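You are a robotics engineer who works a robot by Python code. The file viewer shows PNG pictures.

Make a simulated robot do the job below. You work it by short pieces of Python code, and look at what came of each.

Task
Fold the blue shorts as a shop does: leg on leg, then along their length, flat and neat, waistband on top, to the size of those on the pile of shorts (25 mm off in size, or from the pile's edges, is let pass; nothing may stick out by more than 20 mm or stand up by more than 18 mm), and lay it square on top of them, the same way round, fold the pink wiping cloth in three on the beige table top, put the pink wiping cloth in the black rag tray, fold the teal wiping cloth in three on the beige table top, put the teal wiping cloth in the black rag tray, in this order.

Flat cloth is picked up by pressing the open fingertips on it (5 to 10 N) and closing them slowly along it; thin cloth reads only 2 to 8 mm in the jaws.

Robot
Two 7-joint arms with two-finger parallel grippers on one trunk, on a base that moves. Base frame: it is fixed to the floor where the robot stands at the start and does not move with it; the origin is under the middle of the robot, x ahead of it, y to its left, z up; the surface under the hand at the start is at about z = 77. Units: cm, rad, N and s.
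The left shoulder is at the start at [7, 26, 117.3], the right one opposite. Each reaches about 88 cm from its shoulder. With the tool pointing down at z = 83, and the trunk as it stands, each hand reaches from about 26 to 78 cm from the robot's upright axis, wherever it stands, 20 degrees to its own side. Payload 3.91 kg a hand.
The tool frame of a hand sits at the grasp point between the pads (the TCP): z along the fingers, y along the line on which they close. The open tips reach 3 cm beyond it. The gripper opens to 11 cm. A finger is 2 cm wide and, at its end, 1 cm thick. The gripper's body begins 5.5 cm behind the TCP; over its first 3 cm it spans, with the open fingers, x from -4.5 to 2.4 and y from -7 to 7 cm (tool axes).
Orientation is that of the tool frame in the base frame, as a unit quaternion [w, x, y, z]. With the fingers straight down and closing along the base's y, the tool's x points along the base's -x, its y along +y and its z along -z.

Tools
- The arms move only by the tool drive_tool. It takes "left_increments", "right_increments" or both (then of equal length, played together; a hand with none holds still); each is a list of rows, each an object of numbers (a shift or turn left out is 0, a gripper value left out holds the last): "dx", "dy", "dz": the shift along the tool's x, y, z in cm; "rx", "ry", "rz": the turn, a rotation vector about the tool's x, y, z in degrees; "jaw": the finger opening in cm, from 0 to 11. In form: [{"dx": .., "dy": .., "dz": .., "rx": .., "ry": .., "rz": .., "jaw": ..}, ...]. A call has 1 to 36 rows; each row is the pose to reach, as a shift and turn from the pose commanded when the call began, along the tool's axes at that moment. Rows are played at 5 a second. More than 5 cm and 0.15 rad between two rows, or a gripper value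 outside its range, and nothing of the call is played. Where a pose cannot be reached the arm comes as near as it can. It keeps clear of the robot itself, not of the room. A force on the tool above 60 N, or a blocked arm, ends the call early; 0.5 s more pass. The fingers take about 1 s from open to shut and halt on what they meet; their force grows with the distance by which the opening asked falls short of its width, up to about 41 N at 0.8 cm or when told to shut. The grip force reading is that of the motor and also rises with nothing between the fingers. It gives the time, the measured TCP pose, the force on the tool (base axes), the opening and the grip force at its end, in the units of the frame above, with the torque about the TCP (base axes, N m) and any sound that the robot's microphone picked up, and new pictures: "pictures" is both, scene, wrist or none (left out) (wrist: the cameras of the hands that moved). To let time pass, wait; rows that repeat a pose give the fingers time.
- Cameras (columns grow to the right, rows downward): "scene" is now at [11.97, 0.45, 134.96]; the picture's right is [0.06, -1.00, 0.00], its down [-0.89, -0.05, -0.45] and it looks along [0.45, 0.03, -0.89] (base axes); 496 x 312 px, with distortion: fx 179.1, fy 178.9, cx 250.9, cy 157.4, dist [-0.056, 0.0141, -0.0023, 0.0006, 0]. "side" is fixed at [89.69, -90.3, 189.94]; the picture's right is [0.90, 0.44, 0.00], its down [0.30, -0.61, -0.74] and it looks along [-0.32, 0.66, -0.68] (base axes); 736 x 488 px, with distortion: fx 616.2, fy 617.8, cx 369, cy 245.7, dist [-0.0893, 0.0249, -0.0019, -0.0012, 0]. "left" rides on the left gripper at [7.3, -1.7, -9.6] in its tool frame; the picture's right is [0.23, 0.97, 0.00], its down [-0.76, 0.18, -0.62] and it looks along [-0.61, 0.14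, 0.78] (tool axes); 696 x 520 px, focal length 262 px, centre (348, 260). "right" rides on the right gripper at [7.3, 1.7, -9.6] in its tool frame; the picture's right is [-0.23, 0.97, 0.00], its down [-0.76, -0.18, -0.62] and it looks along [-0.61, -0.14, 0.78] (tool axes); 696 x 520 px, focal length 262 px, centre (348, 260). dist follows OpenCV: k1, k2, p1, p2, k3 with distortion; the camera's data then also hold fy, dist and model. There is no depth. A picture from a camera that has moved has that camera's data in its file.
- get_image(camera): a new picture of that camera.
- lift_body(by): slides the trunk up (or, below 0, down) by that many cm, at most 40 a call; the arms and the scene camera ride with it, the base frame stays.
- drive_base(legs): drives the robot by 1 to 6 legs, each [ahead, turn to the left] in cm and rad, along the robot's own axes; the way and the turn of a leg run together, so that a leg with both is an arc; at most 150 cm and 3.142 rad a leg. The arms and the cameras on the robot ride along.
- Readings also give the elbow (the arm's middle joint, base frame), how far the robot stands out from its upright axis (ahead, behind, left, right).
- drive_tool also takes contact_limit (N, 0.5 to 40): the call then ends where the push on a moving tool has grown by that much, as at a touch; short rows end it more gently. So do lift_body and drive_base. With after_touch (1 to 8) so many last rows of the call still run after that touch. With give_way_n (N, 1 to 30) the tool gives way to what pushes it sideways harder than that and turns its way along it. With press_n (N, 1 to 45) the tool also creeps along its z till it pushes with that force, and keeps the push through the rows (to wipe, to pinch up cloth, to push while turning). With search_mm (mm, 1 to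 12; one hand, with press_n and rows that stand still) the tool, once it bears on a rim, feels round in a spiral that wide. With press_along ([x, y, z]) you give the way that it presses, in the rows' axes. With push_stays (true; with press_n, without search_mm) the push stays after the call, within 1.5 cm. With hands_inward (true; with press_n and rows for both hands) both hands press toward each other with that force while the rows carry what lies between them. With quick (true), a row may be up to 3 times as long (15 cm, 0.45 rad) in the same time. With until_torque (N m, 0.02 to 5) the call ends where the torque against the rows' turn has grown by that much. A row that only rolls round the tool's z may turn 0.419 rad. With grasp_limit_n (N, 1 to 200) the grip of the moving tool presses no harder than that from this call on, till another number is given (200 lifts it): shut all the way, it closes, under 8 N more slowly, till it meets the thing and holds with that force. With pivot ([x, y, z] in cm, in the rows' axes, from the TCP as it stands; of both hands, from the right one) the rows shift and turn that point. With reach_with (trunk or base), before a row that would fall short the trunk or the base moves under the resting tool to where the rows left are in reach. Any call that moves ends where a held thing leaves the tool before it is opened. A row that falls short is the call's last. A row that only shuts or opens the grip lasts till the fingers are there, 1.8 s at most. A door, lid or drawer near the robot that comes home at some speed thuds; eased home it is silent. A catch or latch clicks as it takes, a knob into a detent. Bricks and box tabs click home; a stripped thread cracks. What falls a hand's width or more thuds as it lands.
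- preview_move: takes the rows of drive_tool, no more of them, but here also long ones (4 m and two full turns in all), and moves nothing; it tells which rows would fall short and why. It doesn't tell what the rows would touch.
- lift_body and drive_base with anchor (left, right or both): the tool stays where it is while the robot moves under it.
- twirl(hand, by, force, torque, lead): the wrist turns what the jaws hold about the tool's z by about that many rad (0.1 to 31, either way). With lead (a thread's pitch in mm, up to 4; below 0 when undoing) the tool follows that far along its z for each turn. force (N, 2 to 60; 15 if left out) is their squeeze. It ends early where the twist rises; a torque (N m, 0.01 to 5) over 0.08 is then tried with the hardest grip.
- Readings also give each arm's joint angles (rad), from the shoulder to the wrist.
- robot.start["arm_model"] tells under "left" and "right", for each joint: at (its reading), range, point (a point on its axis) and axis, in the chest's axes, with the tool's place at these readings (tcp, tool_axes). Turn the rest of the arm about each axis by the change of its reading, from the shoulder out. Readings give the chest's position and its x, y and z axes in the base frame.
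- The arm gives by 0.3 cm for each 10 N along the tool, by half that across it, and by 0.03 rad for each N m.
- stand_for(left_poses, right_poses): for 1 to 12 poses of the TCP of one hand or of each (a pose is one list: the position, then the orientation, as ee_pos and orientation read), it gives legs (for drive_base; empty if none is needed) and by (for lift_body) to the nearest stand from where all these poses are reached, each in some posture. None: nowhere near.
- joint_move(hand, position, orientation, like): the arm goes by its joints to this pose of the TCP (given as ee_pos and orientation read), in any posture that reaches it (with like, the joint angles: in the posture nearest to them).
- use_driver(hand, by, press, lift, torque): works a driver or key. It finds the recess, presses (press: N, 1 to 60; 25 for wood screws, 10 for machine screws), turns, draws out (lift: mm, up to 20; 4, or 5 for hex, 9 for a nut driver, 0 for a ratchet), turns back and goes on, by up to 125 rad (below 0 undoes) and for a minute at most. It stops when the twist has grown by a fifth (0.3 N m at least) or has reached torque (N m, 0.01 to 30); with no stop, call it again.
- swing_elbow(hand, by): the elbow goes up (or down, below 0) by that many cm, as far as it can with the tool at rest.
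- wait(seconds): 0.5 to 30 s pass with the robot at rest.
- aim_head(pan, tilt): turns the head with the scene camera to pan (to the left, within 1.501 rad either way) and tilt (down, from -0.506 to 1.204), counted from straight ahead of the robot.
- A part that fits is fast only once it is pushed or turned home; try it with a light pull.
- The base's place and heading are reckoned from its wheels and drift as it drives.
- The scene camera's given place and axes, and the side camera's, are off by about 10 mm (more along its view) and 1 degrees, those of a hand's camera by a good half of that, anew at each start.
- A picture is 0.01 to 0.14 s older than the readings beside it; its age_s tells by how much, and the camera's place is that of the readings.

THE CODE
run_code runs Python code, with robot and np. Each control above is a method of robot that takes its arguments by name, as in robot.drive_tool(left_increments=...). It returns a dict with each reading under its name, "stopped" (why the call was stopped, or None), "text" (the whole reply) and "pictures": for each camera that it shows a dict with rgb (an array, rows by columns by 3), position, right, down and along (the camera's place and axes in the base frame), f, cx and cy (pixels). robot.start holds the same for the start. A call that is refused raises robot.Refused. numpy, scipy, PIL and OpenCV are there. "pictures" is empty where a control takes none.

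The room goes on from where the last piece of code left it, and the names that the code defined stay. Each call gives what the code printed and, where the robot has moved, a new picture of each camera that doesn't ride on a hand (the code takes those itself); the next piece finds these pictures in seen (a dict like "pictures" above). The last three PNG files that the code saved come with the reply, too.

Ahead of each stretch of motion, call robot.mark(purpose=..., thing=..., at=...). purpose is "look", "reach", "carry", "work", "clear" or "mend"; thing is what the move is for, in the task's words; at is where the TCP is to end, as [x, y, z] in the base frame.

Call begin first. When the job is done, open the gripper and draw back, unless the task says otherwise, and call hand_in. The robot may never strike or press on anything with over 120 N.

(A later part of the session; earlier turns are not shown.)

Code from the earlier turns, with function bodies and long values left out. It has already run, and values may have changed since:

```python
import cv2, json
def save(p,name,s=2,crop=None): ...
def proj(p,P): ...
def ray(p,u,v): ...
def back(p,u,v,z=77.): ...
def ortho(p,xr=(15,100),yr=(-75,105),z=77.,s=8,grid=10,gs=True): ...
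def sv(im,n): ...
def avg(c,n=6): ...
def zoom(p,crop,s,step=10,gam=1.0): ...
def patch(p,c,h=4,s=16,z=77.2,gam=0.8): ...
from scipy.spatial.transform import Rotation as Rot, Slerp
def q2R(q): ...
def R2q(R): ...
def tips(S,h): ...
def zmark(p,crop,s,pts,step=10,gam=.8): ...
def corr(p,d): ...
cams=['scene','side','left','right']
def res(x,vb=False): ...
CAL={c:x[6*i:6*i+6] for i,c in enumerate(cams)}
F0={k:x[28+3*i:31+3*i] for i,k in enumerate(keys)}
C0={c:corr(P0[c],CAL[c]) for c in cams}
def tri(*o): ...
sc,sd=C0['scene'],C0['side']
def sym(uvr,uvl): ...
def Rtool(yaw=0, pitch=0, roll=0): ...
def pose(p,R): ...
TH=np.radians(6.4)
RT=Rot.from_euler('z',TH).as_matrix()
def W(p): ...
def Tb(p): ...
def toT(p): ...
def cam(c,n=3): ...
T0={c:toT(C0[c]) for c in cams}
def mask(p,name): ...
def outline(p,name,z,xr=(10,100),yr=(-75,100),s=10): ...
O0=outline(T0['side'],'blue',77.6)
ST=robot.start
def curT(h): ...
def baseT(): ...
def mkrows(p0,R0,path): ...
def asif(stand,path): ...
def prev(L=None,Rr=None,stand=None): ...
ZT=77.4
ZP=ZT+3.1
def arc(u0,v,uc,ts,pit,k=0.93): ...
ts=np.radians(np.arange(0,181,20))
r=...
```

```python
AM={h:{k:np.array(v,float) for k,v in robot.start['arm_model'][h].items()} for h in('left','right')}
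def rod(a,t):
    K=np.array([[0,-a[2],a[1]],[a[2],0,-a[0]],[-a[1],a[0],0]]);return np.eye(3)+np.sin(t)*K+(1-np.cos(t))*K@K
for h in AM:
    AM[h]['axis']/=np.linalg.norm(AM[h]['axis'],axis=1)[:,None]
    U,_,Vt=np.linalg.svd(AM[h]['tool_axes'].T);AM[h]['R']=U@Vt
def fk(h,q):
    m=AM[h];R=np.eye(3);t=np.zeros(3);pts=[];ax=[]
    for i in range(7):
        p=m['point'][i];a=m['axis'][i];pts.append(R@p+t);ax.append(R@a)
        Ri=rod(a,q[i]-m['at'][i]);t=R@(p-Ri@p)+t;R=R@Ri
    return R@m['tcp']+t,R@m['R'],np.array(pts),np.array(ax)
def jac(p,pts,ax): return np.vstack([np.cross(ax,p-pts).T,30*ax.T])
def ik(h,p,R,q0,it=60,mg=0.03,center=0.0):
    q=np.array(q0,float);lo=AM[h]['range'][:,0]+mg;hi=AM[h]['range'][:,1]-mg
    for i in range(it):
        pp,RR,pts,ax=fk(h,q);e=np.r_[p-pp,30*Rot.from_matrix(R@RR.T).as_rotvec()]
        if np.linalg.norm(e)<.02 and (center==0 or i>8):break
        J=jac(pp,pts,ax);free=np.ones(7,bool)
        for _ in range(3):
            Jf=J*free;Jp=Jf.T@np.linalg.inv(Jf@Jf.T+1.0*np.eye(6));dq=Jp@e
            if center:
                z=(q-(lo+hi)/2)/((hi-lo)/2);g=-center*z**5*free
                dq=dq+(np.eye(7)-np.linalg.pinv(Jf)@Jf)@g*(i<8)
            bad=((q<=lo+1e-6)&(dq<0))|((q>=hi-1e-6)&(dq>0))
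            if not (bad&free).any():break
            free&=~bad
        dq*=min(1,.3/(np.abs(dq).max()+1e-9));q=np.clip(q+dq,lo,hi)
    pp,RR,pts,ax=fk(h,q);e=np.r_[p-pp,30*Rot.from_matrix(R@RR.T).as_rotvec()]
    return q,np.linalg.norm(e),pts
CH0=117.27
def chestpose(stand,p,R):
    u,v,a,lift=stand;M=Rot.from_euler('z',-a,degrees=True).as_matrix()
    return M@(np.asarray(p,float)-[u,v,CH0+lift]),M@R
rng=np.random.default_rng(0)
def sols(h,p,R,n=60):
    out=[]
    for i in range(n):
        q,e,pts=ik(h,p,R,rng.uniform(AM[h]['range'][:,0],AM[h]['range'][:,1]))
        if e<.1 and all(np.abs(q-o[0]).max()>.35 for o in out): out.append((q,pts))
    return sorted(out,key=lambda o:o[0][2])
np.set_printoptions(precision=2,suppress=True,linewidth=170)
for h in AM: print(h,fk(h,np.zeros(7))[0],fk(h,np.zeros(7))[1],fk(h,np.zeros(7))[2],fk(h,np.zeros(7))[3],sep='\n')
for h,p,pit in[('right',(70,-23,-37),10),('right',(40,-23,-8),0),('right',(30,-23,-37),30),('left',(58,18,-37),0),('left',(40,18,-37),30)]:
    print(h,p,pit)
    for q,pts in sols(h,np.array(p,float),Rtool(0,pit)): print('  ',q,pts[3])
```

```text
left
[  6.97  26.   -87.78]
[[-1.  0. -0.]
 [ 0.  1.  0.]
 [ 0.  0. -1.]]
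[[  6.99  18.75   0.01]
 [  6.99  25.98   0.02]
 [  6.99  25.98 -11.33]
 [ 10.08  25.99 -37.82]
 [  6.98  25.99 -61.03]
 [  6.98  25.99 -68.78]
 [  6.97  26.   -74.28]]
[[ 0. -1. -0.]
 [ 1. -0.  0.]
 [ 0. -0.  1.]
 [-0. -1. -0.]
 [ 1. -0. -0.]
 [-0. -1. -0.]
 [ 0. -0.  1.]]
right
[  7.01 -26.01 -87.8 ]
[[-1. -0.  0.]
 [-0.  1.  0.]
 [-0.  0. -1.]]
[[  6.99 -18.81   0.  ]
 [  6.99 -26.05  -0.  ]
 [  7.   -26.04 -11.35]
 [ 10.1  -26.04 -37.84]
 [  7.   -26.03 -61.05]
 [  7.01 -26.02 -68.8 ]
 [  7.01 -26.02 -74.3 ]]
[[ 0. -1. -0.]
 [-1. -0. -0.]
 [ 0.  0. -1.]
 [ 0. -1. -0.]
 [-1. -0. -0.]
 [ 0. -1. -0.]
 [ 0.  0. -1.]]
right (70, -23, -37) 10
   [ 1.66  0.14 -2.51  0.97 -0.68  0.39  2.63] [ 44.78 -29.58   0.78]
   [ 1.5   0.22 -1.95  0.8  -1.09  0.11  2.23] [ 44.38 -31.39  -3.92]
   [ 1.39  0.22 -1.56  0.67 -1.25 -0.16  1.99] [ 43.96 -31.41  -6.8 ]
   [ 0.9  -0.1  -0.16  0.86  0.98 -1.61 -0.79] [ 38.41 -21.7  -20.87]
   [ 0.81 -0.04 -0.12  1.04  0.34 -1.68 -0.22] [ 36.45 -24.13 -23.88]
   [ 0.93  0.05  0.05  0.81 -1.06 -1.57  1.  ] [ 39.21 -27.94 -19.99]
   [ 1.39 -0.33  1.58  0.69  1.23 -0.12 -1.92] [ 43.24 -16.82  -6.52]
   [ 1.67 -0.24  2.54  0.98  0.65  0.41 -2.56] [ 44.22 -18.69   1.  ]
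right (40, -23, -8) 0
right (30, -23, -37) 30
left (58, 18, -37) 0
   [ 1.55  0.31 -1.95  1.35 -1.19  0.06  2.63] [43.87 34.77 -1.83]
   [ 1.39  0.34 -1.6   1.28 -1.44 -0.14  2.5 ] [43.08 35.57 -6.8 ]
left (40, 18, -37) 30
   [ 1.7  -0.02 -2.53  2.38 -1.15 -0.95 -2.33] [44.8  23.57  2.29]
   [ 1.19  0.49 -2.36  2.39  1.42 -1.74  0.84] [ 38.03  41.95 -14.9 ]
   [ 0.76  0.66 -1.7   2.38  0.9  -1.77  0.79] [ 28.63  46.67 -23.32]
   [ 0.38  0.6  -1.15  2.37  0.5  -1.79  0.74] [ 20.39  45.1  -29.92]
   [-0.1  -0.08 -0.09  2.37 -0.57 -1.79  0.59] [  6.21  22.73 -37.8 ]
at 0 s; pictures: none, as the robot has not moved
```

```python
QA={'left':np.array([.5,.3,-.4,1.4,0,-1.6,0]),'right':np.array([.5,.3,-.4,1.4,0,-1.6,0])}
def margin(h,q): 
    m=np.minimum(q-AM[h]['range'][:,0],AM[h]['range'][:,1]-q);return round(m.min(),2),int(m.argmin())+1
def track(h,stand,path,q0,vb=True):
    q=q0;worst=0;mm=9
    for p,R,*_ in path:
        q,e,pts=ik(h,*chestpose(stand,p,R),q,center=.15);worst=max(worst,e);mm=min(mm,margin(h,q)[0])
        if vb:print(h,np.array(p),q,'e%.1f'%e,margin(h,q),'elb',pts[3])
    return q,worst,mm
s1=(17,19,0,12);s2=(-3,19,0,12)
pit=lambda t:np.interp(np.degrees(t),[0,60,120,180],[10,30,35,45])
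qr,_,_=track('right',s1,[((70,-1.3,94),Rtool(0,15))]+arc(86,-1.3,55.85,np.radians([0,20,45,70]),pit),QA['right'])
qr2,_,_=track('right',s2,arc(86,-1.3,55.85,np.radians([110,135,160,180]),pit),qr)
ql,_,_=track('left',s1,[((64,39.6,94),Rtool(0,10))]+arc(74.5,39.6,55.85,np.radians([0,20,40,57]),lambda t:pit(t)-10*np.cos(t)),QA['left'])
ql2,_,_=track('left',s2,arc(74.5,39.6,55.85,np.radians([123,140,160,180]),pit),ql)
for h,p,pt in(('right',(70,-1.3,94),15),('left',(64,39.6,94),10)):
    q1,_,_=track(h,s1,[(p,Rtool(0,pt))],QA[h],False);q0=np.array(ST[h+'_joint angles'])
    for a in np.linspace(0,1,9):
        pp,RR,pts,_=fk(h,q0+(q1-q0)*a);print(h,pp+[17,19,CH0+12],RR[:,2],pts[3]+[17,19,CH0+12])
print('rack foot',Tb(back(sd,298,195,0)))
```

```text
right [70.  -1.3 94. ] [ 0.34 -0.01 -0.16  1.92 -0.   -1.98  0.16] e0.8 (np.float64(0.03), 6) elb [ 22.45 -25.08 -34.66]
right [86.  -1.3 80.5] [ 0.75 -0.06 -0.09  0.76 -0.01 -1.35  0.12] e0.0 (np.float64(0.34), 2) elb [ 35.12 -23.59 -25.38]
right [84.18 -1.3  90.09] [ 0.63 -0.04 -0.11  1.29 -0.02 -1.63  0.14] e0.0 (np.float64(0.36), 2) elb [ 31.83 -24.14 -28.65]
right [ 77.17  -1.3  100.33] [ 0.52 -0.   -0.17  1.84  0.03 -1.92  0.15] e0.0 (np.float64(0.08), 6) elb [ 28.49 -25.34 -31.29]
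right [ 66.16  -1.3  106.85] [ 0.31 -0.37  0.25  2.33 -0.62 -1.98  0.21] e4.4 (np.float64(0.03), 2) elb [ 20.73 -13.01 -32.91]
right [ 45.54  -1.3  106.85] [ 0.29 -0.37  0.23  2.38 -0.61 -1.98  0.21] e3.3 (np.float64(0.03), 2) elb [ 20.15 -12.97 -33.13]
right [ 34.53  -1.3  100.33] [ 0.16  0.39 -0.62  2.48  0.   -1.91  0.72] e4.5 (np.float64(0.03), 4) elb [ 15.33 -38.71 -34.81]
right [27.52 -1.3  90.09] [ 1.22  0.42 -2.54  2.48 -0.09 -1.86  2.5 ] e1.0 (np.float64(0.03), 3) elb [ 39.27 -39.79 -14.51]
right [25.7 -1.3 80.5] [ 0.92  0.44 -2.33  2.21 -0.71 -1.87  2.95] e0.0 (np.float64(0.05), 7) elb [ 33.79 -39.96 -23.02]
left [64.  39.6 94. ] [ 0.16  0.05 -0.22  2.07  0.11 -1.98  0.13] e4.5 (np.float64(0.03), 6) elb [ 15.98  27.15 -36.84]
left [74.5 39.6 80.5] [ 0.47 -0.04 -0.14  1.28  0.13 -1.75  0.01] e0.0 (np.float64(0.25), 6) elb [ 26.74  23.97 -32.34]
left [73.38 39.6  86.43] [ 0.41 -0.01 -0.19  1.58  0.16 -1.86  0.03] e0.0 (np.float64(0.15), 6) elb [ 24.79  25.16 -33.5 ]
left [70.14 39.6  91.65] [ 0.33  0.06 -0.26  1.89  0.2  -1.93  0.07] e0.0 (np.float64(0.07), 6) elb [ 22.01  27.31 -34.82]
left [66.01 39.6  95.05] [ 0.25  0.14 -0.35  2.15  0.21 -1.95  0.17] e0.0 (np.float64(0.06), 6) elb [ 18.94  30.38 -35.74]
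left [45.69 39.6  95.05] [ 0.17  0.26 -0.44  2.23  0.17 -1.71  0.34] e0.0 (np.float64(0.28), 4) elb [ 15.86  34.5  -35.89]
left [41.56 39.6  91.65] [ 0.09  0.46 -0.6   2.28  0.02 -1.56  0.72] e0.0 (np.float64(0.23), 4) elb [ 12.61  41.27 -34.27]
left [38.32 39.6  86.43] [ 0.84  0.73 -1.63  2.23 -0.73 -1.46  2.34] e0.0 (np.float64(0.29), 4) elb [ 29.37  48.98 -20.26]
left [37.2 39.6 80.5] [ 1.26  0.32 -2.54  2.07 -0.51 -1.49  2.97] e0.2 (np.float64(0.03), 3) elb [ 40.98  36.14 -13.49]
right [ 47.9   25.22 117.46] [-0. -0. -1.] [ 52.26   2.49 152.75]
right [ 43.84  35.66 119.49] [-0.14  0.46 -0.88] [ 56.96   1.77 145.91]
right [ 42.99  42.93 127.11] [-0.2   0.82 -0.53] [ 60.03   0.93 138.14]
right [ 48.42  44.91 136.17] [-0.04  0.99 -0.11] [ 61.3   -0.02 129.79]
right [ 59.56  40.92 140.96] [0.33 0.93 0.15] [ 60.63  -1.07 121.29]
right [ 72.12  31.92 137.44] [0.72 0.69 0.11] [ 57.98  -2.22 113.06]
right [ 80.27  20.17 125.46] [ 0.9   0.37 -0.23] [ 53.43  -3.45 105.57]
right [ 79.8    8.35 108.91] [ 0.74  0.11 -0.67] [47.16 -4.74 99.27]
right [70.24 -1.28 93.46] [ 0.28  0.   -0.96] [39.45 -6.08 94.61]
left [ 53.17  68.31 117.42] [-0.  0. -1.] [ 30.84  76.13 149.88]
left [ 58.79  68.25 112.52] [ 0.32 -0.12 -0.94] [ 28.74  80.71 141.22]
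left [ 64.09  67.61 109.29] [ 0.6  -0.16 -0.78] [ 27.31  82.73 131.55]
left [ 68.18  67.14 106.86] [ 0.79 -0.09 -0.6 ] [ 26.68  82.06 121.61]
left [ 70.51  66.55 103.99] [ 0.87  0.07 -0.49] [ 26.91  78.75 112.19]
left [70.98 64.63 99.92] [ 0.83  0.23 -0.51] [ 27.89  73.02 104.  ]
left [69.8  59.87 95.08] [ 0.7   0.31 -0.65] [29.43 65.29 97.68]
left [67.23 51.41 91.09] [ 0.49  0.22 -0.84] [31.24 56.12 93.73]
left [63.41 39.8  90.13] [ 0.24 -0.01 -0.97] [32.98 46.15 92.43]
rack foot [-35.19 116.34   0.  ]
at 0 s; pictures: none, as the robot has not moved
```

```python
def track(h,stand,path,q0,vb=True):
    q=q0;worst=0;mm=9
    for p,R,*_ in path:
        q,e,pts=ik(h,*chestpose(stand,p,R),q,center=0);worst=max(worst,e);mm=min(mm,margin(h,q)[0])
        if vb:print(h,np.array(p),q,'e%.1f'%e,margin(h,q)[0],margin(h,q)[1],'elb',pts[3])
    return q,worst,mm
s1=(19,19,0,16);s2=(-5,19,0,16)
pit=lambda t:np.interp(np.degrees(t),[0,65,115,180],[10,50,50,35])
qr,_,_=track('right',s1,[((76,-1.3,90),Rtool(0,15))]+arc(86,-1.3,55.85,np.radians([0,20,45,66]),pit,.88),QA['right'])
qr2,_,_=track('right',s2,arc(86,-1.3,55.85,np.radians([114,135,160,180]),pit,.88),qr)
ql,_,_=track('left',s1,[((68,39.6,88),Rtool(0,12))]+arc(74.5,39.6,55.85,np.radians([0,20,40,50]),pit,.88),QA['left'])
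ql2,_,_=track('left',s2,arc(74.5,39.6,55.85,np.radians([130,140,160,180]),pit,.88),ql)
def simlegs(legs,st=None):
    u,v,a=st if st is not None else baseT();a=np.radians(a);out=[]
    for s,t in legs:
        for i in range(20):
            u+=s/20*np.cos(a+t/40);v+=s/20*np.sin(a+t/40);a+=t/20
            col=max(u+x*np.cos(a)-y*np.sin(a) for x in(-6.3,-21) for y in(-11,11));out.append(col)
    return np.array([u,v,np.degrees(a)]),max(out)
legs=[[0,np.radians(66.45)],[14.0,0],[14.45,np.radians(-60)]]
print(simlegs(legs))
```

```text
right [76.  -1.3 90. ] [ 0.35 -0.   -0.19  1.63  0.09 -1.72  0.1 ] e0.0 0.28 6 elb [ 22.93 -25.36 -34.45]
right [86.  -1.3 80.5] [ 0.7  -0.07 -0.09  0.74  0.06 -1.27  0.05] e0.0 0.33 2 elb [ 33.56 -23.16 -26.97]
right [84.18 -1.3  89.57] [ 0.5  -0.03 -0.16  1.36  0.11 -1.47  0.06] e0.0 0.37 2 elb [ 27.7  -24.48 -31.78]
right [77.17 -1.3  99.26] [ 0.32  0.12 -0.33  1.94  0.17 -1.58  0.18] e0.0 0.42 6 elb [ 21.62 -29.73 -34.84]
right [ 68.11  -1.3  104.74] [ 0.3   0.5  -0.64  2.36 -0.03 -1.62  0.83] e0.0 0.15 4 elb [ 19.43 -42.63 -31.81]
right [ 43.59  -1.3  104.74] [ 0.3   0.51 -0.65  2.38 -0.05 -1.63  0.85] e0.0 0.14 4 elb [ 19.26 -42.93 -31.72]
right [34.53 -1.3  99.26] [ 0.83  0.81 -1.64  2.48 -0.1  -1.68  1.72] e0.2 0.03 4 elb [ 27.86 -51.24 -19.27]
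right [27.52 -1.3  89.57] [ 0.75  0.71 -1.77  2.36 -0.71 -1.68  2.43] e0.0 0.15 4 elb [ 27.45 -48.47 -22.82]
right [25.7 -1.3 80.5] [ 1.05  0.37 -2.44  2.1  -0.61 -1.53  2.97] e0.0 0.03 7 elb [ 37.02 -37.9  -19.98]
left [68.  39.6 88. ] [ 0.17  0.04 -0.23  1.84  0.13 -1.8   0.1 ] e0.0 0.21 6 elb [ 16.33  26.75 -36.77]
left [74.5 39.6 80.5] [ 0.31 -0.03 -0.15  1.39  0.12 -1.53  0.03] e0.0 0.37 2 elb [ 21.4   24.5  -35.07]
left [73.38 39.6  86.11] [ 0.2   0.04 -0.23  1.7   0.16 -1.51  0.08] e0.0 0.44 2 elb [ 17.5   26.6  -36.45]
left [70.14 39.6  91.05] [ 0.1   0.21 -0.41  1.99  0.23 -1.45  0.23] e0.0 0.52 4 elb [ 13.66  32.49 -36.78]
left [67.84 39.6  93.07] [ 0.17  0.47 -0.73  2.12  0.37 -1.41  0.48] e0.0 0.4 4 elb [ 15.08  41.16 -33.82]
left [43.86 39.6  93.07] [ 0.48  0.67 -1.33  2.11  0.8  -1.32  0.6 ] e0.0 0.4 4 elb [ 22.28  46.98 -27.67]
left [41.56 39.6  91.05] [ 0.5   0.67 -1.45  2.11  0.92 -1.32  0.57] e0.0 0.4 4 elb [ 22.33  47.15 -27.51]
left [38.32 39.6  86.11] [ 0.34  0.67 -1.34  2.05  0.71 -1.26  0.69] e0.0 0.46 4 elb [ 18.23  47.09 -29.46]
left [37.2 39.6 80.5] [ 0.2   0.63 -1.13  1.92  0.34 -1.18  0.9 ] e0.0 0.59 4 elb [ 14.81  45.9  -31.34]
(array([19.08, 19.07, -0.01]), np.float64(13.502368397508464))
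at 0 s; pictures: none, as the robot has not moved
```

```python
def upd(r,vb=True):
    global ST
    ST={**ST,**{k:v for k,v in r.items() if k!='pictures'}}
    if vb:
        print('t',r.get('time'),'stopped',r['stopped'],'base',np.round(baseT(),1),'chest z',ST['chest position'][2])
        for h in('left','right'):
            p,R=curT(h);print(' ',h,p,'zdir',R[:,2],'gap',ST[h+'_finger_gap'],'gf',ST[h+'_finger_force'],'F',ST[h+'_force'],'q',ST[h+'_joint angles'])
    return r
def mark(purpose,thing,atT): robot.mark(purpose=purpose,thing=thing,at=[round(float(a),1) for a in W(atT)])
mark('reach','blue shorts',(86,-1.3,80.5))
r=upd(robot.lift_body(by=16))
r=upd(robot.drive_base(legs=[[float(a),float(b)] for a,b in legs]));print(r['text'])
```

```text
t 2.6 stopped None base [ 0.1  0.  -6.5] chest z 133.22
  left [ 41.51  45.05 121.31] zdir [-0. -0. -1.] gap 11.0 gf 0.0 F [0.2, 0.1, -0.2] q [-0.178, 2.161, 0.161, 2.15, -1.187, 0.449, 2.34]
  right [ 31.45   2.84 121.4 ] zdir [-0. -0. -1.] gap 11.0 gf 0.1 F [0.0, 0.1, 0.0] q [2.274, -0.173, -1.693, 2.046, -1.005, 0.496, -2.396]
t 9.6 stopped None base [19.2 19.2 -0.3] chest z 133.22
  left [ 55.41  68.33 121.38] zdir [ 0. -0. -1.] gap 11.0 gf 0.1 F [-0.2, 0.1, 0.1] q [-0.176, 2.162, 0.161, 2.152, -1.187, 0.45, 2.342]
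  right [ 49.97  25.27 121.43] zdir [-0. -0. -1.] gap 11.0 gf 0.1 F [-0.1, 0.0, 0.1] q [2.274, -0.173, -1.693, 2.046, -1.005, 0.496, -2.396]
time: 9.6
left_ee_pos: [47.45, 74.08, 121.38]
left_orientation: [0.001, -0.054, 0.999, 0.0]
left_force: [-0.2, 0.1, 0.1]
left_wrist_torque: [0.0, -0.01, 0.0]
left_finger_gap: 11.0
left_finger_force: 0.1
left_joint angles: [-0.176, 2.162, 0.161, 2.152, -1.187, 0.45, 2.342]
left_elbow: [24.5, 79.41, 153.9]
right_ee_pos: [46.84, 30.68, 121.43]
right_orientation: [0.0, -0.056, 0.998, -0.001]
right_force: [-0.1, 0.0, 0.1]
right_wrist_torque: [0.0, 0.0, 0.0]
right_finger_gap: 11.0
right_finger_force: 0.1
right_joint angles: [2.274, -0.173, -1.693, 2.046, -1.005, 0.496, -2.396]
right_elbow: [53.8, 8.5, 156.7]
trunk travel left (down, up): [-84.2, 9.8]
robot x, y, heading: [16.89, 21.25, 0.107]
stands out: [43.0, 28.0, 66.0, 32.0]
chest position: [16.77, 21.2, 133.22]
chest axes: [[0.9942, 0.1073, 0.0011], [-0.1073, 0.9942, -0.001], [-0.0012, 0.0009, 1.0]]
head pan, tilt: [0.061, 1.105]
at 10 s; pictures: scene, side
```

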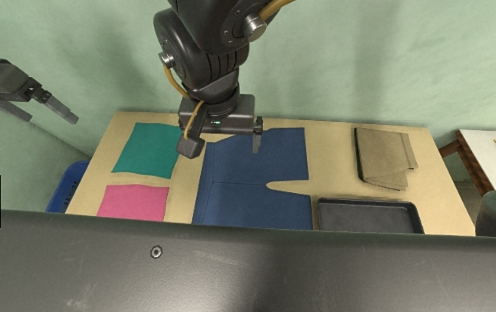

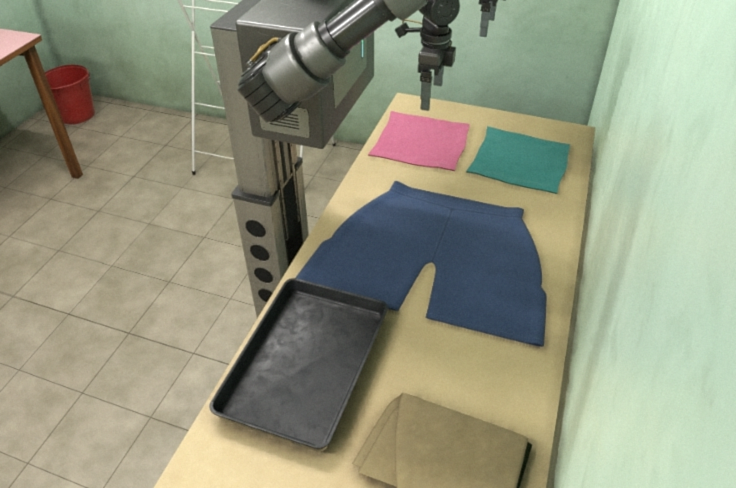

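```python
def jm(h,p,R,like):
    return upd(robot.joint_move(hand=h,position=[float(a) for a in W(p)],orientation=[float(a) for a in R2q(RT@R)],like=[float(a) for a in like]))
mark('reach','blue shorts',(77,-1.3,90))
r=jm('right',(77,-1.3,90),Rtool(0,15),[0.4,0.1,-0.35,1.6,0.2,-1.7,0.1])
mark('reach','blue shorts',(69,39.6,88))
r=jm('left',(69,39.6,88),Rtool(0,12),[0.25,0.15,-0.45,1.8,0.3,-1.75,0.15])
P1={c:avg(c,3) for c in cams}
T1={c:toT(corr(P1[c],CAL[c])) for c in cams}
sv(ortho(T1['scene'],(35,98),(-75,100),z=77.6,s=9,grid=5),'a.png')
sv(np.hstack([ortho(T1['left'],(55,95),(20,60),z=77.6,s=20,grid=5),ortho(T1['right'],(55,95),(-20,20),z=77.6,s=20,grid=5)]),'b.png')
sv(np.hstack([P1['left']['rgb'],P1['right']['rgb']]),'c.png')
```

```text
t 14.6 stopped None base [19.2 19.2 -0.3] chest z 133.22
  left [ 55.55  68.22 121.39] zdir [ 0.  0. -1.] gap 11.0 gf 0.0 F [0.0, 0.1, -0.1] q [-0.176, 2.162, 0.161, 2.15, -1.187, 0.45, 2.342]
  right [76.91 -1.3  89.94] zdir [ 0.26 -0.   -0.96] gap 11.0 gf 0.1 F [-0.1, 0.2, 0.2] q [0.379, 0.009, -0.244, 1.599, 0.264, -1.71, -0.021]
Traceback (most recent call last):
  File "code15", line 7, in <module>
    r=jm('left',(69,39.6,88),Rtool(0,12),[0.25,0.15,-0.45,1.8,0.3,-1.75,0.15])
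  File "code15", line 3, in jm
    return upd(robot.joint_move(hand=h,position=[float(a) for a in W(p)],orientation=[float(a) for a in R2q(RT@R)],like=[float(a) for a in like]))
               ~~~~~~~~~~~~~~~~^^^^^^^^^^^^^^^^^^^^^^^^^^^^^^^^^^^^^^^^^^^^^^^^^^^^^^^^^^^^^^^^^^^^^^^^^^^^^^^^^^^^^^^^^^^^^^^^^^^^^^^^^^^^^^^^^^
Refused: it found no way there; nothing moved
at 15 s; pictures: scene, side
```

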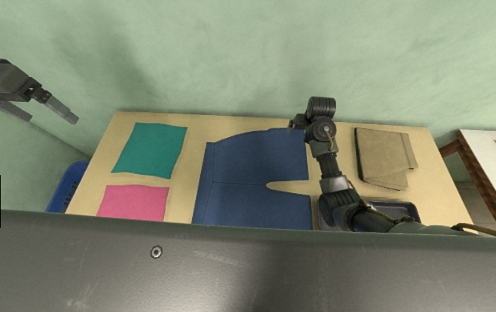

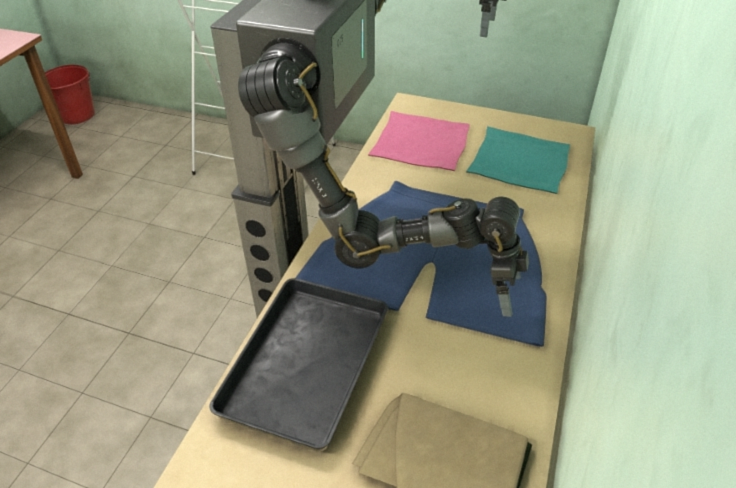

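```python
def stand_now(): 
    u,v,a=baseT();return (u,v,a,ST['chest position'][2]-CH0)
q0=np.array(ST['left_joint angles']);sn=stand_now()
for p,pt in [((69,39.6,88),12),((70,45,90),20),((70,48,92),25),((72,42,90),25),((70,52,93),25)]:
    q1,e,_=track('left',sn,[(p,Rtool(0,pt))],np.array([0.25,0.15,-0.45,1.8,0.3,-1.75,0.15]),False)
    X=np.array([fk('left',q0+(q1-q0)*a)[0] for a in np.linspace(0,1,21)])
    d=X[-1]-X[0];d/=np.linalg.norm(d);dev=np.linalg.norm((X-X[0])-np.outer((X-X[0])@d,d),axis=1).max()
    print(p,pt,q1,round(e,2),'dev',round(dev,1),'sink',round(X[-1,2]-X[:,2].min(),1))
```

```text
(69, 39.6, 88) 12 [ 0.2   0.07 -0.31  1.82  0.31 -1.8   0.01] 0.0 dev 19.7 sink 0.0
(70, 45, 90) 20 [ 0.15  0.07 -0.14  1.91  0.31 -1.71 -0.15] 0.0 dev 17.7 sink 0.0
(70, 48, 92) 25 [ 0.13  0.05 -0.03  1.98  0.33 -1.68 -0.29] 0.0 dev 16.9 sink 0.0
(72, 42, 90) 25 [ 0.17  0.08 -0.23  1.88  0.3  -1.6  -0.05] 0.0 dev 16.9 sink 0.0
(70, 52, 93) 25 [ 0.15  0.02  0.12  1.99  0.34 -1.72 -0.45] 0.0 dev 18.1 sink 0.0
at 15 s; pictures: none, as the robot has not moved
```

```python
mark('reach','blue shorts',(71,41,89))
r=jm('left',(71,41,89),Rtool(0,24),[0.2,0.12,-0.3,1.85,0.3,-1.6,0.0])
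P1={c:avg(c,3) for c in cams}
T1={c:toT(corr(P1[c],CAL[c])) for c in cams}
sv(ortho(T1['scene'],(35,98),(-75,100),z=77.6,s=9,grid=5),'a.png')
sv(np.hstack([ortho(T1['left'],(55,95),(20,60),z=77.6,s=20,grid=5),ortho(T1['right'],(55,95),(-20,20),z=77.6,s=20,grid=5)]),'b.png')
sv(np.hstack([P1['left']['rgb'],P1['right']['rgb']]),'c.png')
```

```text
t 19.3 stopped None base [19.2 19.2 -0.3] chest z 133.22
  left [70.98 41.   88.98] zdir [ 0.41  0.   -0.91] gap 11.0 gf 0.0 F [0.1, 0.1, 0.0] q [0.145, 0.086, -0.262, 1.878, 0.272, -1.592, 0.005]
  right [77.01 -1.29 90.03] zdir [ 0.26 -0.   -0.97] gap 11.0 gf 0.1 F [-0.2, 0.5, 0.0] q [0.386, 0.009, -0.246, 1.593, 0.262, -1.719, -0.021]
at 19 s; pictures: scene, side, a.png, b.png, c.png
```

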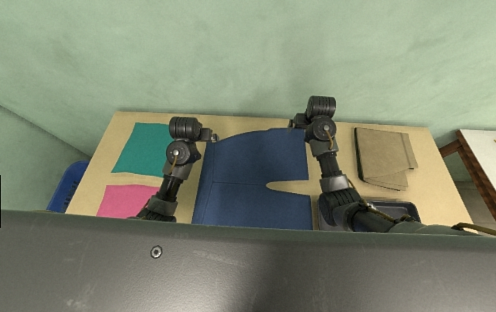

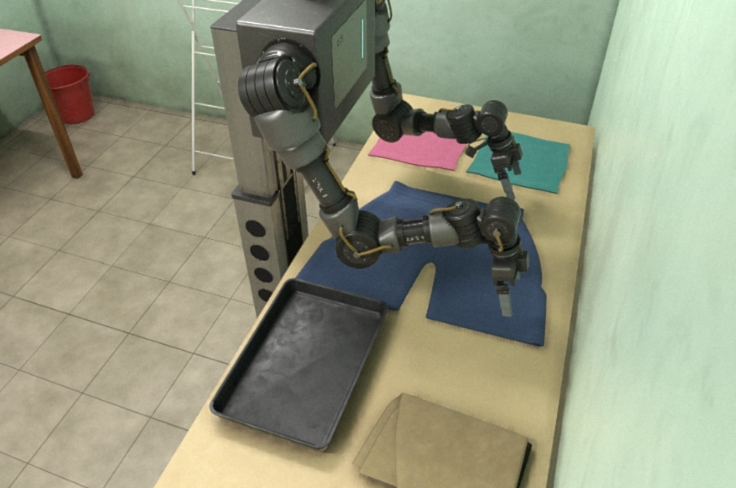

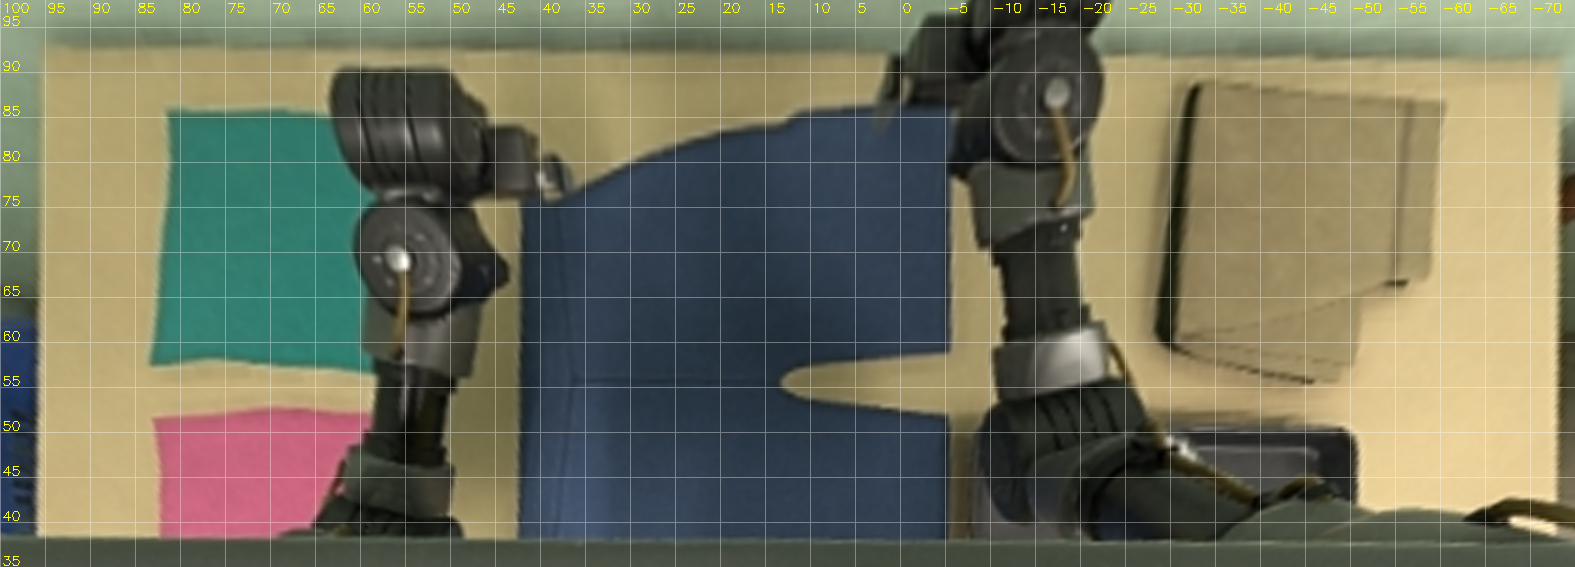

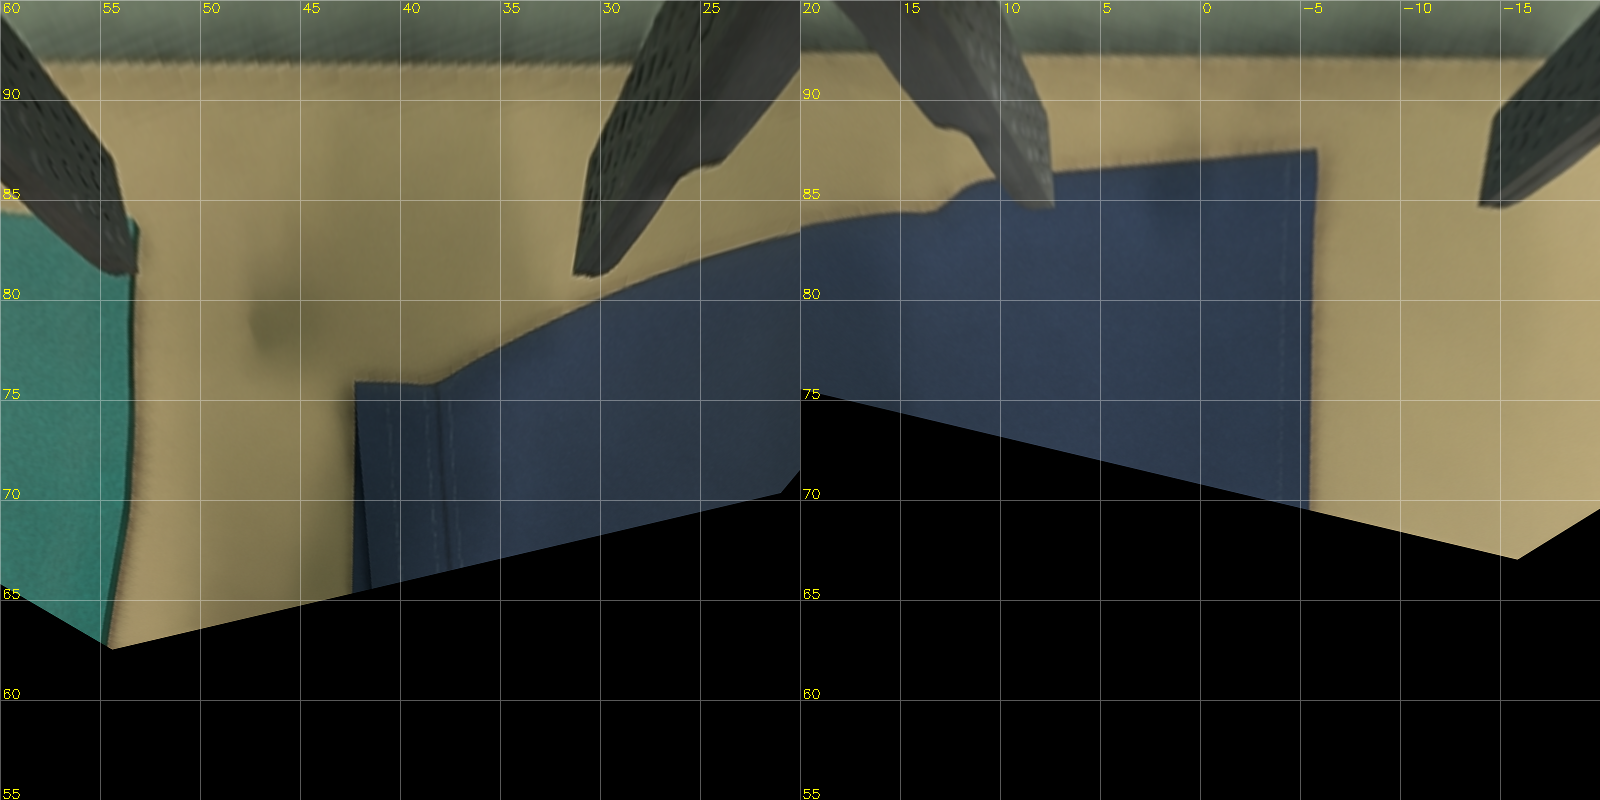

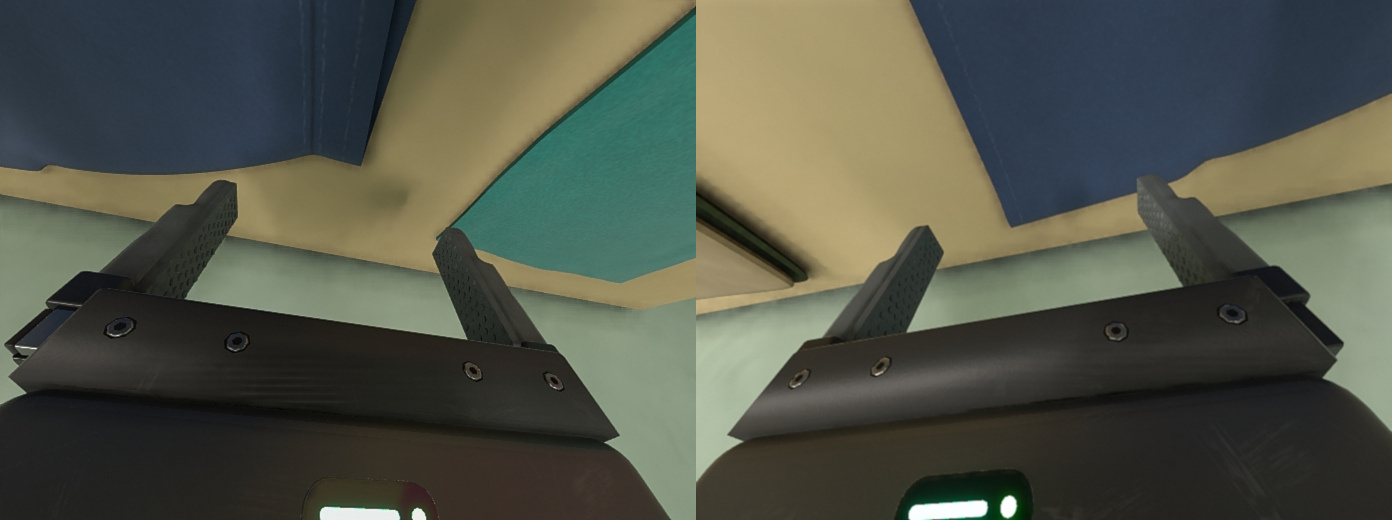

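```python
from scipy.spatial import cKDTree
from skimage import measure as _m
```

```text
Traceback (most recent call last):
  File "code18", line 3, in <module>
    from skimage import measure as _m
ModuleNotFoundError: No module named 'skimage'
at 19 s; pictures: none, as the robot has not moved
```

```python
from scipy.spatial import cKDTree
RT0=Rot.from_euler('z',TH).as_matrix()
ODO=np.zeros(3)   # table = Rz(ODO[2]) * (RT0^T base) + ODO[:2]
def setodo(o):
    global ODO,RT,OFF
    ODO=np.array(o,float);RT=RT0@Rot.from_euler('z',-ODO[2],degrees=True).as_matrix();OFF=np.array([ODO[0],ODO[1],0])
setodo([0,0,0])
def W(p): return (np.asarray(p,float)-OFF)@RT.T
def Tb(p): return np.asarray(p,float)@RT+OFF
def toT(p,fixed=False):
    q=dict(p);M=RT0 if fixed else RT
    for k in('right','down','along'): q[k]=np.asarray(p[k])@M
    q['position']=np.asarray(p['position'])@M+(0 if fixed else OFF);return q
def cam(c,n=3): return toT(corr(avg(c,n),CAL[c]),c=='side')
def baseT():
    x,y,a=ST['robot x, y, heading'];p=Tb([x,y,0]);return p[0],p[1],np.degrees(a-TH)+ODO[2]
def beige(im):
    hsv=cv2.cvtColor(im,cv2.COLOR_RGB2HSV).astype(int);h,s,v=hsv[...,0],hsv[...,1],hsv[...,2]
    return (h>12)&(h<31)&(s>62)&(v>95)
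def edges(p,name,z,xr=(10,100),yr=(-80,105),s=8):
    im=ortho(p,xr,yr,z=z,s=s,gs=False);b=beige(im)
    if name=='table':
        m=cv2.morphologyEx(b.astype(np.uint8),cv2.MORPH_OPEN,np.ones((5,5),np.uint8))
    else:
        m=cv2.morphologyEx(mask(im,name).astype(np.uint8),cv2.MORPH_OPEN,np.ones((5,5),np.uint8))
    cs,_=cv2.findContours(m,cv2.RETR_EXTERNAL,cv2.CHAIN_APPROX_NONE);cs=[c for c in cs if cv2.contourArea(c)>20*s*s]
    if not cs: return np.zeros((0,2))
    c=np.vstack(cs)[:,0,:]
    if name!='table':
        nb=cv2.dilate(b.astype(np.uint8),np.ones((13,13),np.uint8));c=c[nb[c[:,1],c[:,0]]>0]
    return np.stack([xr[1]-c[:,1]/s,yr[1]-c[:,0]/s],1)
E=edges(T0['scene'],'table',77.3);Es=edges(T0['side'],'table',77.3)
for nm,e in(('scene',E),('side',Es)):
    for lab,ax,c in(('far',0,92.5),('near',0,20.8),('left',1,96.5),('right',1,-72)):
        m=abs(e[:,ax]-c)<1.3
        if m.sum()>50:print(nm,lab,m.sum(),np.median(e[m,ax]),np.polyfit(e[m,1-ax],e[m,ax],1)[0]*57.3)
```

```text
scene far 1130 92.375 -0.30804844301895024
scene near 846 20.625 0.03136709611261704
scene left 221 96.5 -0.43690720585440923
scene right 561 -72.625 0.4574335533436726
side far 1032 93.0 -0.5662789627767363
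side near 1287 20.875 -0.33891156193553007
side left 538 96.375 0.4776700612176628
at 19 s; pictures: none, as the robot has not moved
```

```python
def register(names=(('blue',77.6),('teal',77.6),('pink',77.6)),apply=True):
    sc=cam('scene');sd=cam('side');sets=[]
    for n,z in names:
        a=edges(sc,n,z);b=edges(sd,n,z)
        if len(a)>30 and len(b)>30: sets.append((a,cKDTree(b)))
    e=edges(sc,'table',77.3);c0=np.array([55,15.])
    def tf(x,P):
        t=np.radians(x[2]);M=np.array([[np.cos(t),-np.sin(t)],[np.sin(t),np.cos(t)]]);return (P-c0)@M.T+c0+x[:2]
    def rs(x):
        r=[np.minimum(t.query(tf(x,a))[0],3) for a,t in sets];P=tf(x,e)
        d=np.stack([P[:,0]-(92.375-.0054*(P[:,1]-12)*0),P[:,0]-20.65,P[:,1]-96.5,P[:,1]+72.6],1);r.append(np.minimum(np.abs(d).min(1),3))
        return np.concatenate(r)
    from scipy.optimize import minimize
    x=np.zeros(3)
    for sg in(1.5,.6,.3):
        x=minimize(lambda x:np.sum(np.log1p((rs(x)/sg)**2)),x,method='Nelder-Mead',options=dict(initial_simplex=x+np.vstack([np.zeros(3),np.eye(3)*sg*.6]),xatol=.005,fatol=.05)).x
    r=rs(x);new=np.r_[tf(x,ODO[:2][None])[0],ODO[2]+x[2]]
    print('shift at table middle',x,'inliers',round((r<.4).mean(),2),'n',[len(a) for a,t in sets],len(e))
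    if apply:setodo(new)
register();print(ODO,baseT())
T1={c:cam(c) for c in cams}
sv(np.hstack([ortho(T1['left'],(62,95),(25,58),z=77.6,s=24,grid=1),ortho(T1['right'],(62,95),(-15,18),z=77.6,s=24,grid=1)]),'b.png')
for c in('left','right'):
    print(c,curT(c)[0])
print('w_far',tri((T1['left'],(361,165)),(T0['left'],(320,302))))
print('h_far',back(T1['right'],1013-696,226.5,77.55))
```

```text
shift at table middle [-0.11  0.81  0.49] inliers 0.31 n [116, 31, 303] 5952
[0.02 0.34 0.49] (np.float64(19.012269464016498), np.float64(19.73626220127444), np.float64(0.21804333646144686))
left [70.65 41.94 88.98]
right [77.04 -0.3  90.03]
w_far (array([74.86, 43.2 , 78.33]), [0.02, 0.02])
h_far [87.63 -4.49 77.55]
at 19 s; pictures: b.png
```

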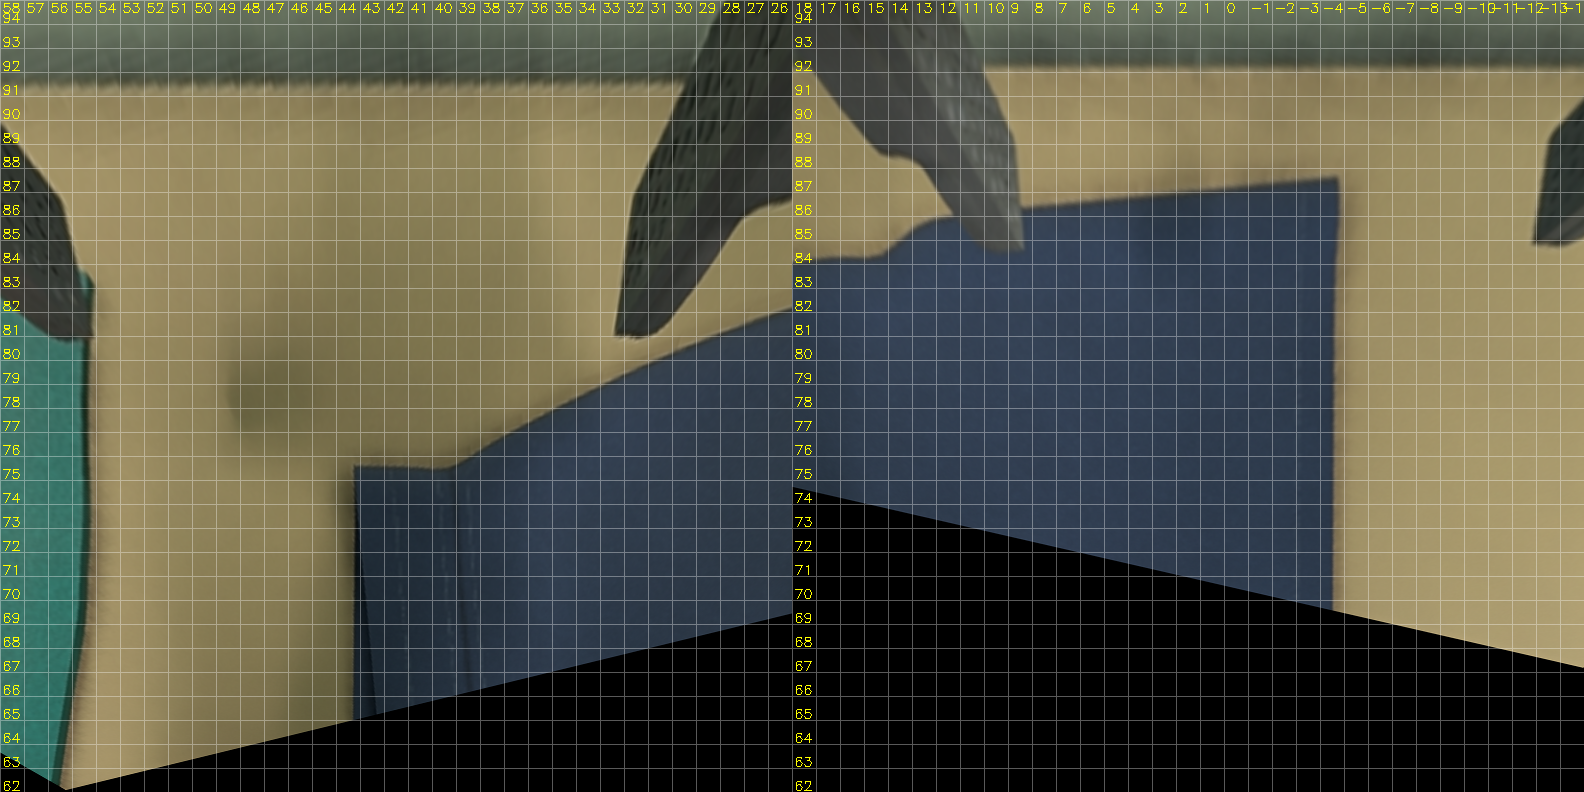

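```python
from scipy.interpolate import PchipInterpolator, CubicSpline
def tipT(h):
    p,R=curT(h);return p+3*R[:,2]
def tp(tip,R,j=None): return (np.asarray(tip,float)-3*R[:,2],R,j)
def spline(h,way,n,ease=True,ts=None,start=None):
    p0,R0=start[:2] if start is not None else curT(h);j0=ST[h+'_finger_gap'] if start is None else start[2]
    P=[p0]+[np.asarray(w[0],float) for w in way];Rs=[R0]+[w[1] for w in way]
    rv=np.array([Rot.from_matrix(R@R0.T).as_rotvec() for R in Rs]);P=np.array(P)
    if ts is None:
        d=np.maximum(np.linalg.norm(np.diff(P,axis=0),axis=1),25*np.linalg.norm(np.diff(rv,axis=0),axis=1))+1e-3;ts=np.r_[0,np.cumsum(d)]/d.sum()
    s=np.arange(1,n+1)/n
    if ease: s=0.45*s+0.55*(3*s**2-2*s**3)
    PP=PchipInterpolator(ts,P)(s);RV=PchipInterpolator(ts,rv)(s)
    js=[w[2] if len(w)>2 else None for w in way];J=[None]*n
    if any(j is not None for j in js):
        jj=[j0]
        for j in js: jj.append(jj[-1] if j is None else j)
        J=np.clip(np.interp(s,ts,jj),0,11)
    return [(PP[i],Rot.from_rotvec(RV[i]).as_matrix()@R0,J[i]) for i in range(n)]
def go(L=None,Rr=None,check=True,vb=True,**kw):
    a={}
    for h,pa in(('left',L),('right',Rr)):
        if pa is not None:a[h+'_increments']=mkrows(*curT(h),pa)
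    if check:
        t=robot.preview_move(**a)['text']
        if 'would fall short: row' in t: print('NOT RUN:',t);return None
    r=upd(robot.drive_tool(**a,**kw),vb);return r
RL=Rtool(0,5);RR=Rtool(0,10)
L=spline('left',[tp((73.9,40.0,82),Rtool(0,8),4.5),tp((74.3,39.8,78.9),RL,4.5)],9)
Rr=spline('right',[tp((85.4,-1.2,82),RR,4.5),tp((86.1,-1.2,78.9),RR,4.5)],9)
print(prev(L,Rr)['text'])
mark('reach','blue shorts',Rr[-1][0])
r=go(L,Rr)
def hands(n='c.png',s=1.3,gam=.7):
    global H
    H={c:cam(c,2) for c in('left','right')}
    im=np.hstack([H['left']['rgb'][:400],H['right']['rgb'][:400]]);im=(255*(im/255.)**gam).astype(np.uint8)
    save(im,n,s)
hands()
```

```text
every row is in reach
t 21.5 stopped None base [19.  19.7  0.2] chest z 133.22
  left [74.07 39.79 81.84] zdir [ 0.09 -0.   -1.  ] gap 4.52 gf 0.1 F [0.3, 0.0, -0.2] q [0.351, -0.035, -0.187, 1.384, 0.232, -1.649, -0.047]
  right [85.59 -1.14 81.82] zdir [ 0.18  0.   -0.98] gap 4.48 gf 0.1 F [-0.1, 0.4, 0.2] q [0.656, -0.08, -0.065, 0.859, 0.176, -1.339, -0.075]
at 22 s; pictures: scene, side, c.png
```

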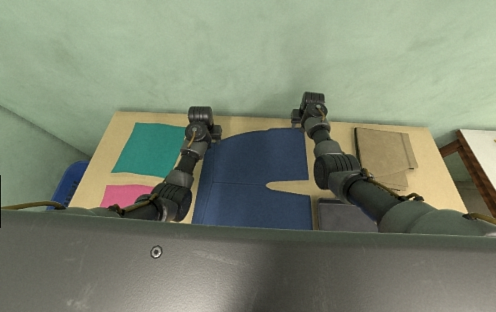

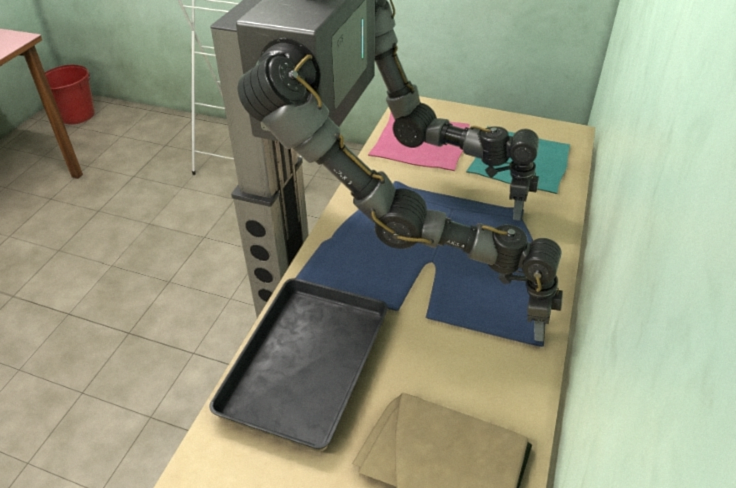

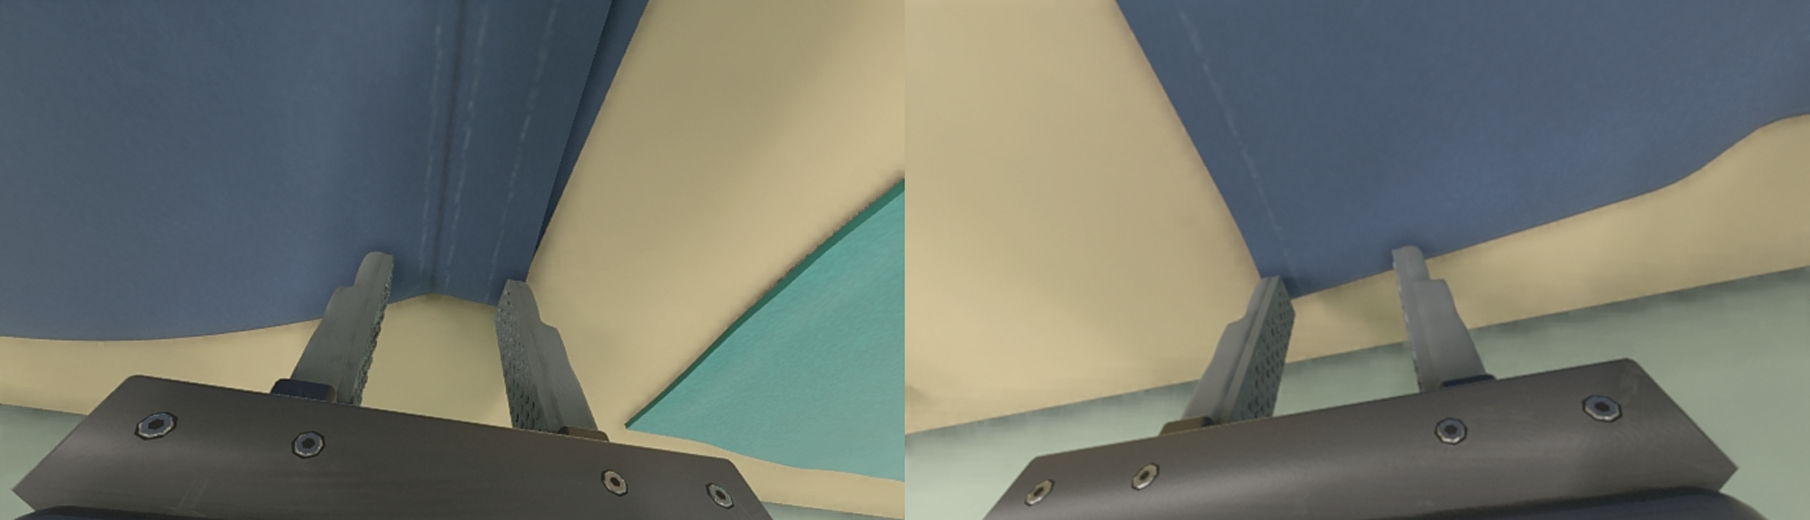

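```python
def pinch(hs,gap,press=7,wait=5,step=.45,shift={},**kw):
    js=[gap]*wait+list(np.arange(gap-step,0.2,-step))+[0,0,0]
    a={}
    for h in hs:
        p,R=curT(h);sh=shift.get(h)
        a['L' if h=='left' else 'Rr']=[(p+(sh(i,j) if callable(sh) else (np.zeros(3) if sh is None else np.array(sh))),R,j) for i,j in enumerate(js)]
    return go(**a,check=False,press_n=press,**kw)
mark('work','blue shorts',(85.8,-0.9,80.4))
r=pinch(('left','right'),4.5,shift={'right':(-.1,.3,0),'left':(0,-.1,0)})
print(r['text'][:200]);print(tipT('left'),tipT('right'))
hands()
```

```text
t 31.9 stopped None base [19.  19.7  0.2] chest z 133.22
  left [74.14 39.63 80.51] zdir [ 0.09 -0.   -1.  ] gap 0.72 gf 12.5 F [0.1, -1.2, 5.4] q [0.353, -0.044, -0.18, 1.333, 0.229, -1.6, -0.047]
  right [85.72 -0.74 80.39] zdir [ 0.18  0.01 -0.98] gap 0.3 gf 41.2 F [-1.5, 3.1, 7.5] q [0.682, -0.087, -0.051, 0.761, 0.161, -1.265, -0.066]
time: 31.9
left_ee_pos: [69.67, 46.72, 80.51]
left_orientation: [0.045, -0.051, 0.998, 0.001]
left_force: [0.1, -1.2, 5.4]
left_mean force: [-0.31, -0.31, 6.3]
left_wrist_torque: [-0.08, -0.06, 0.01]

[74.4  39.63 77.52] [86.25 -0.73 77.44]
at 32 s; pictures: scene, side, c.png
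```

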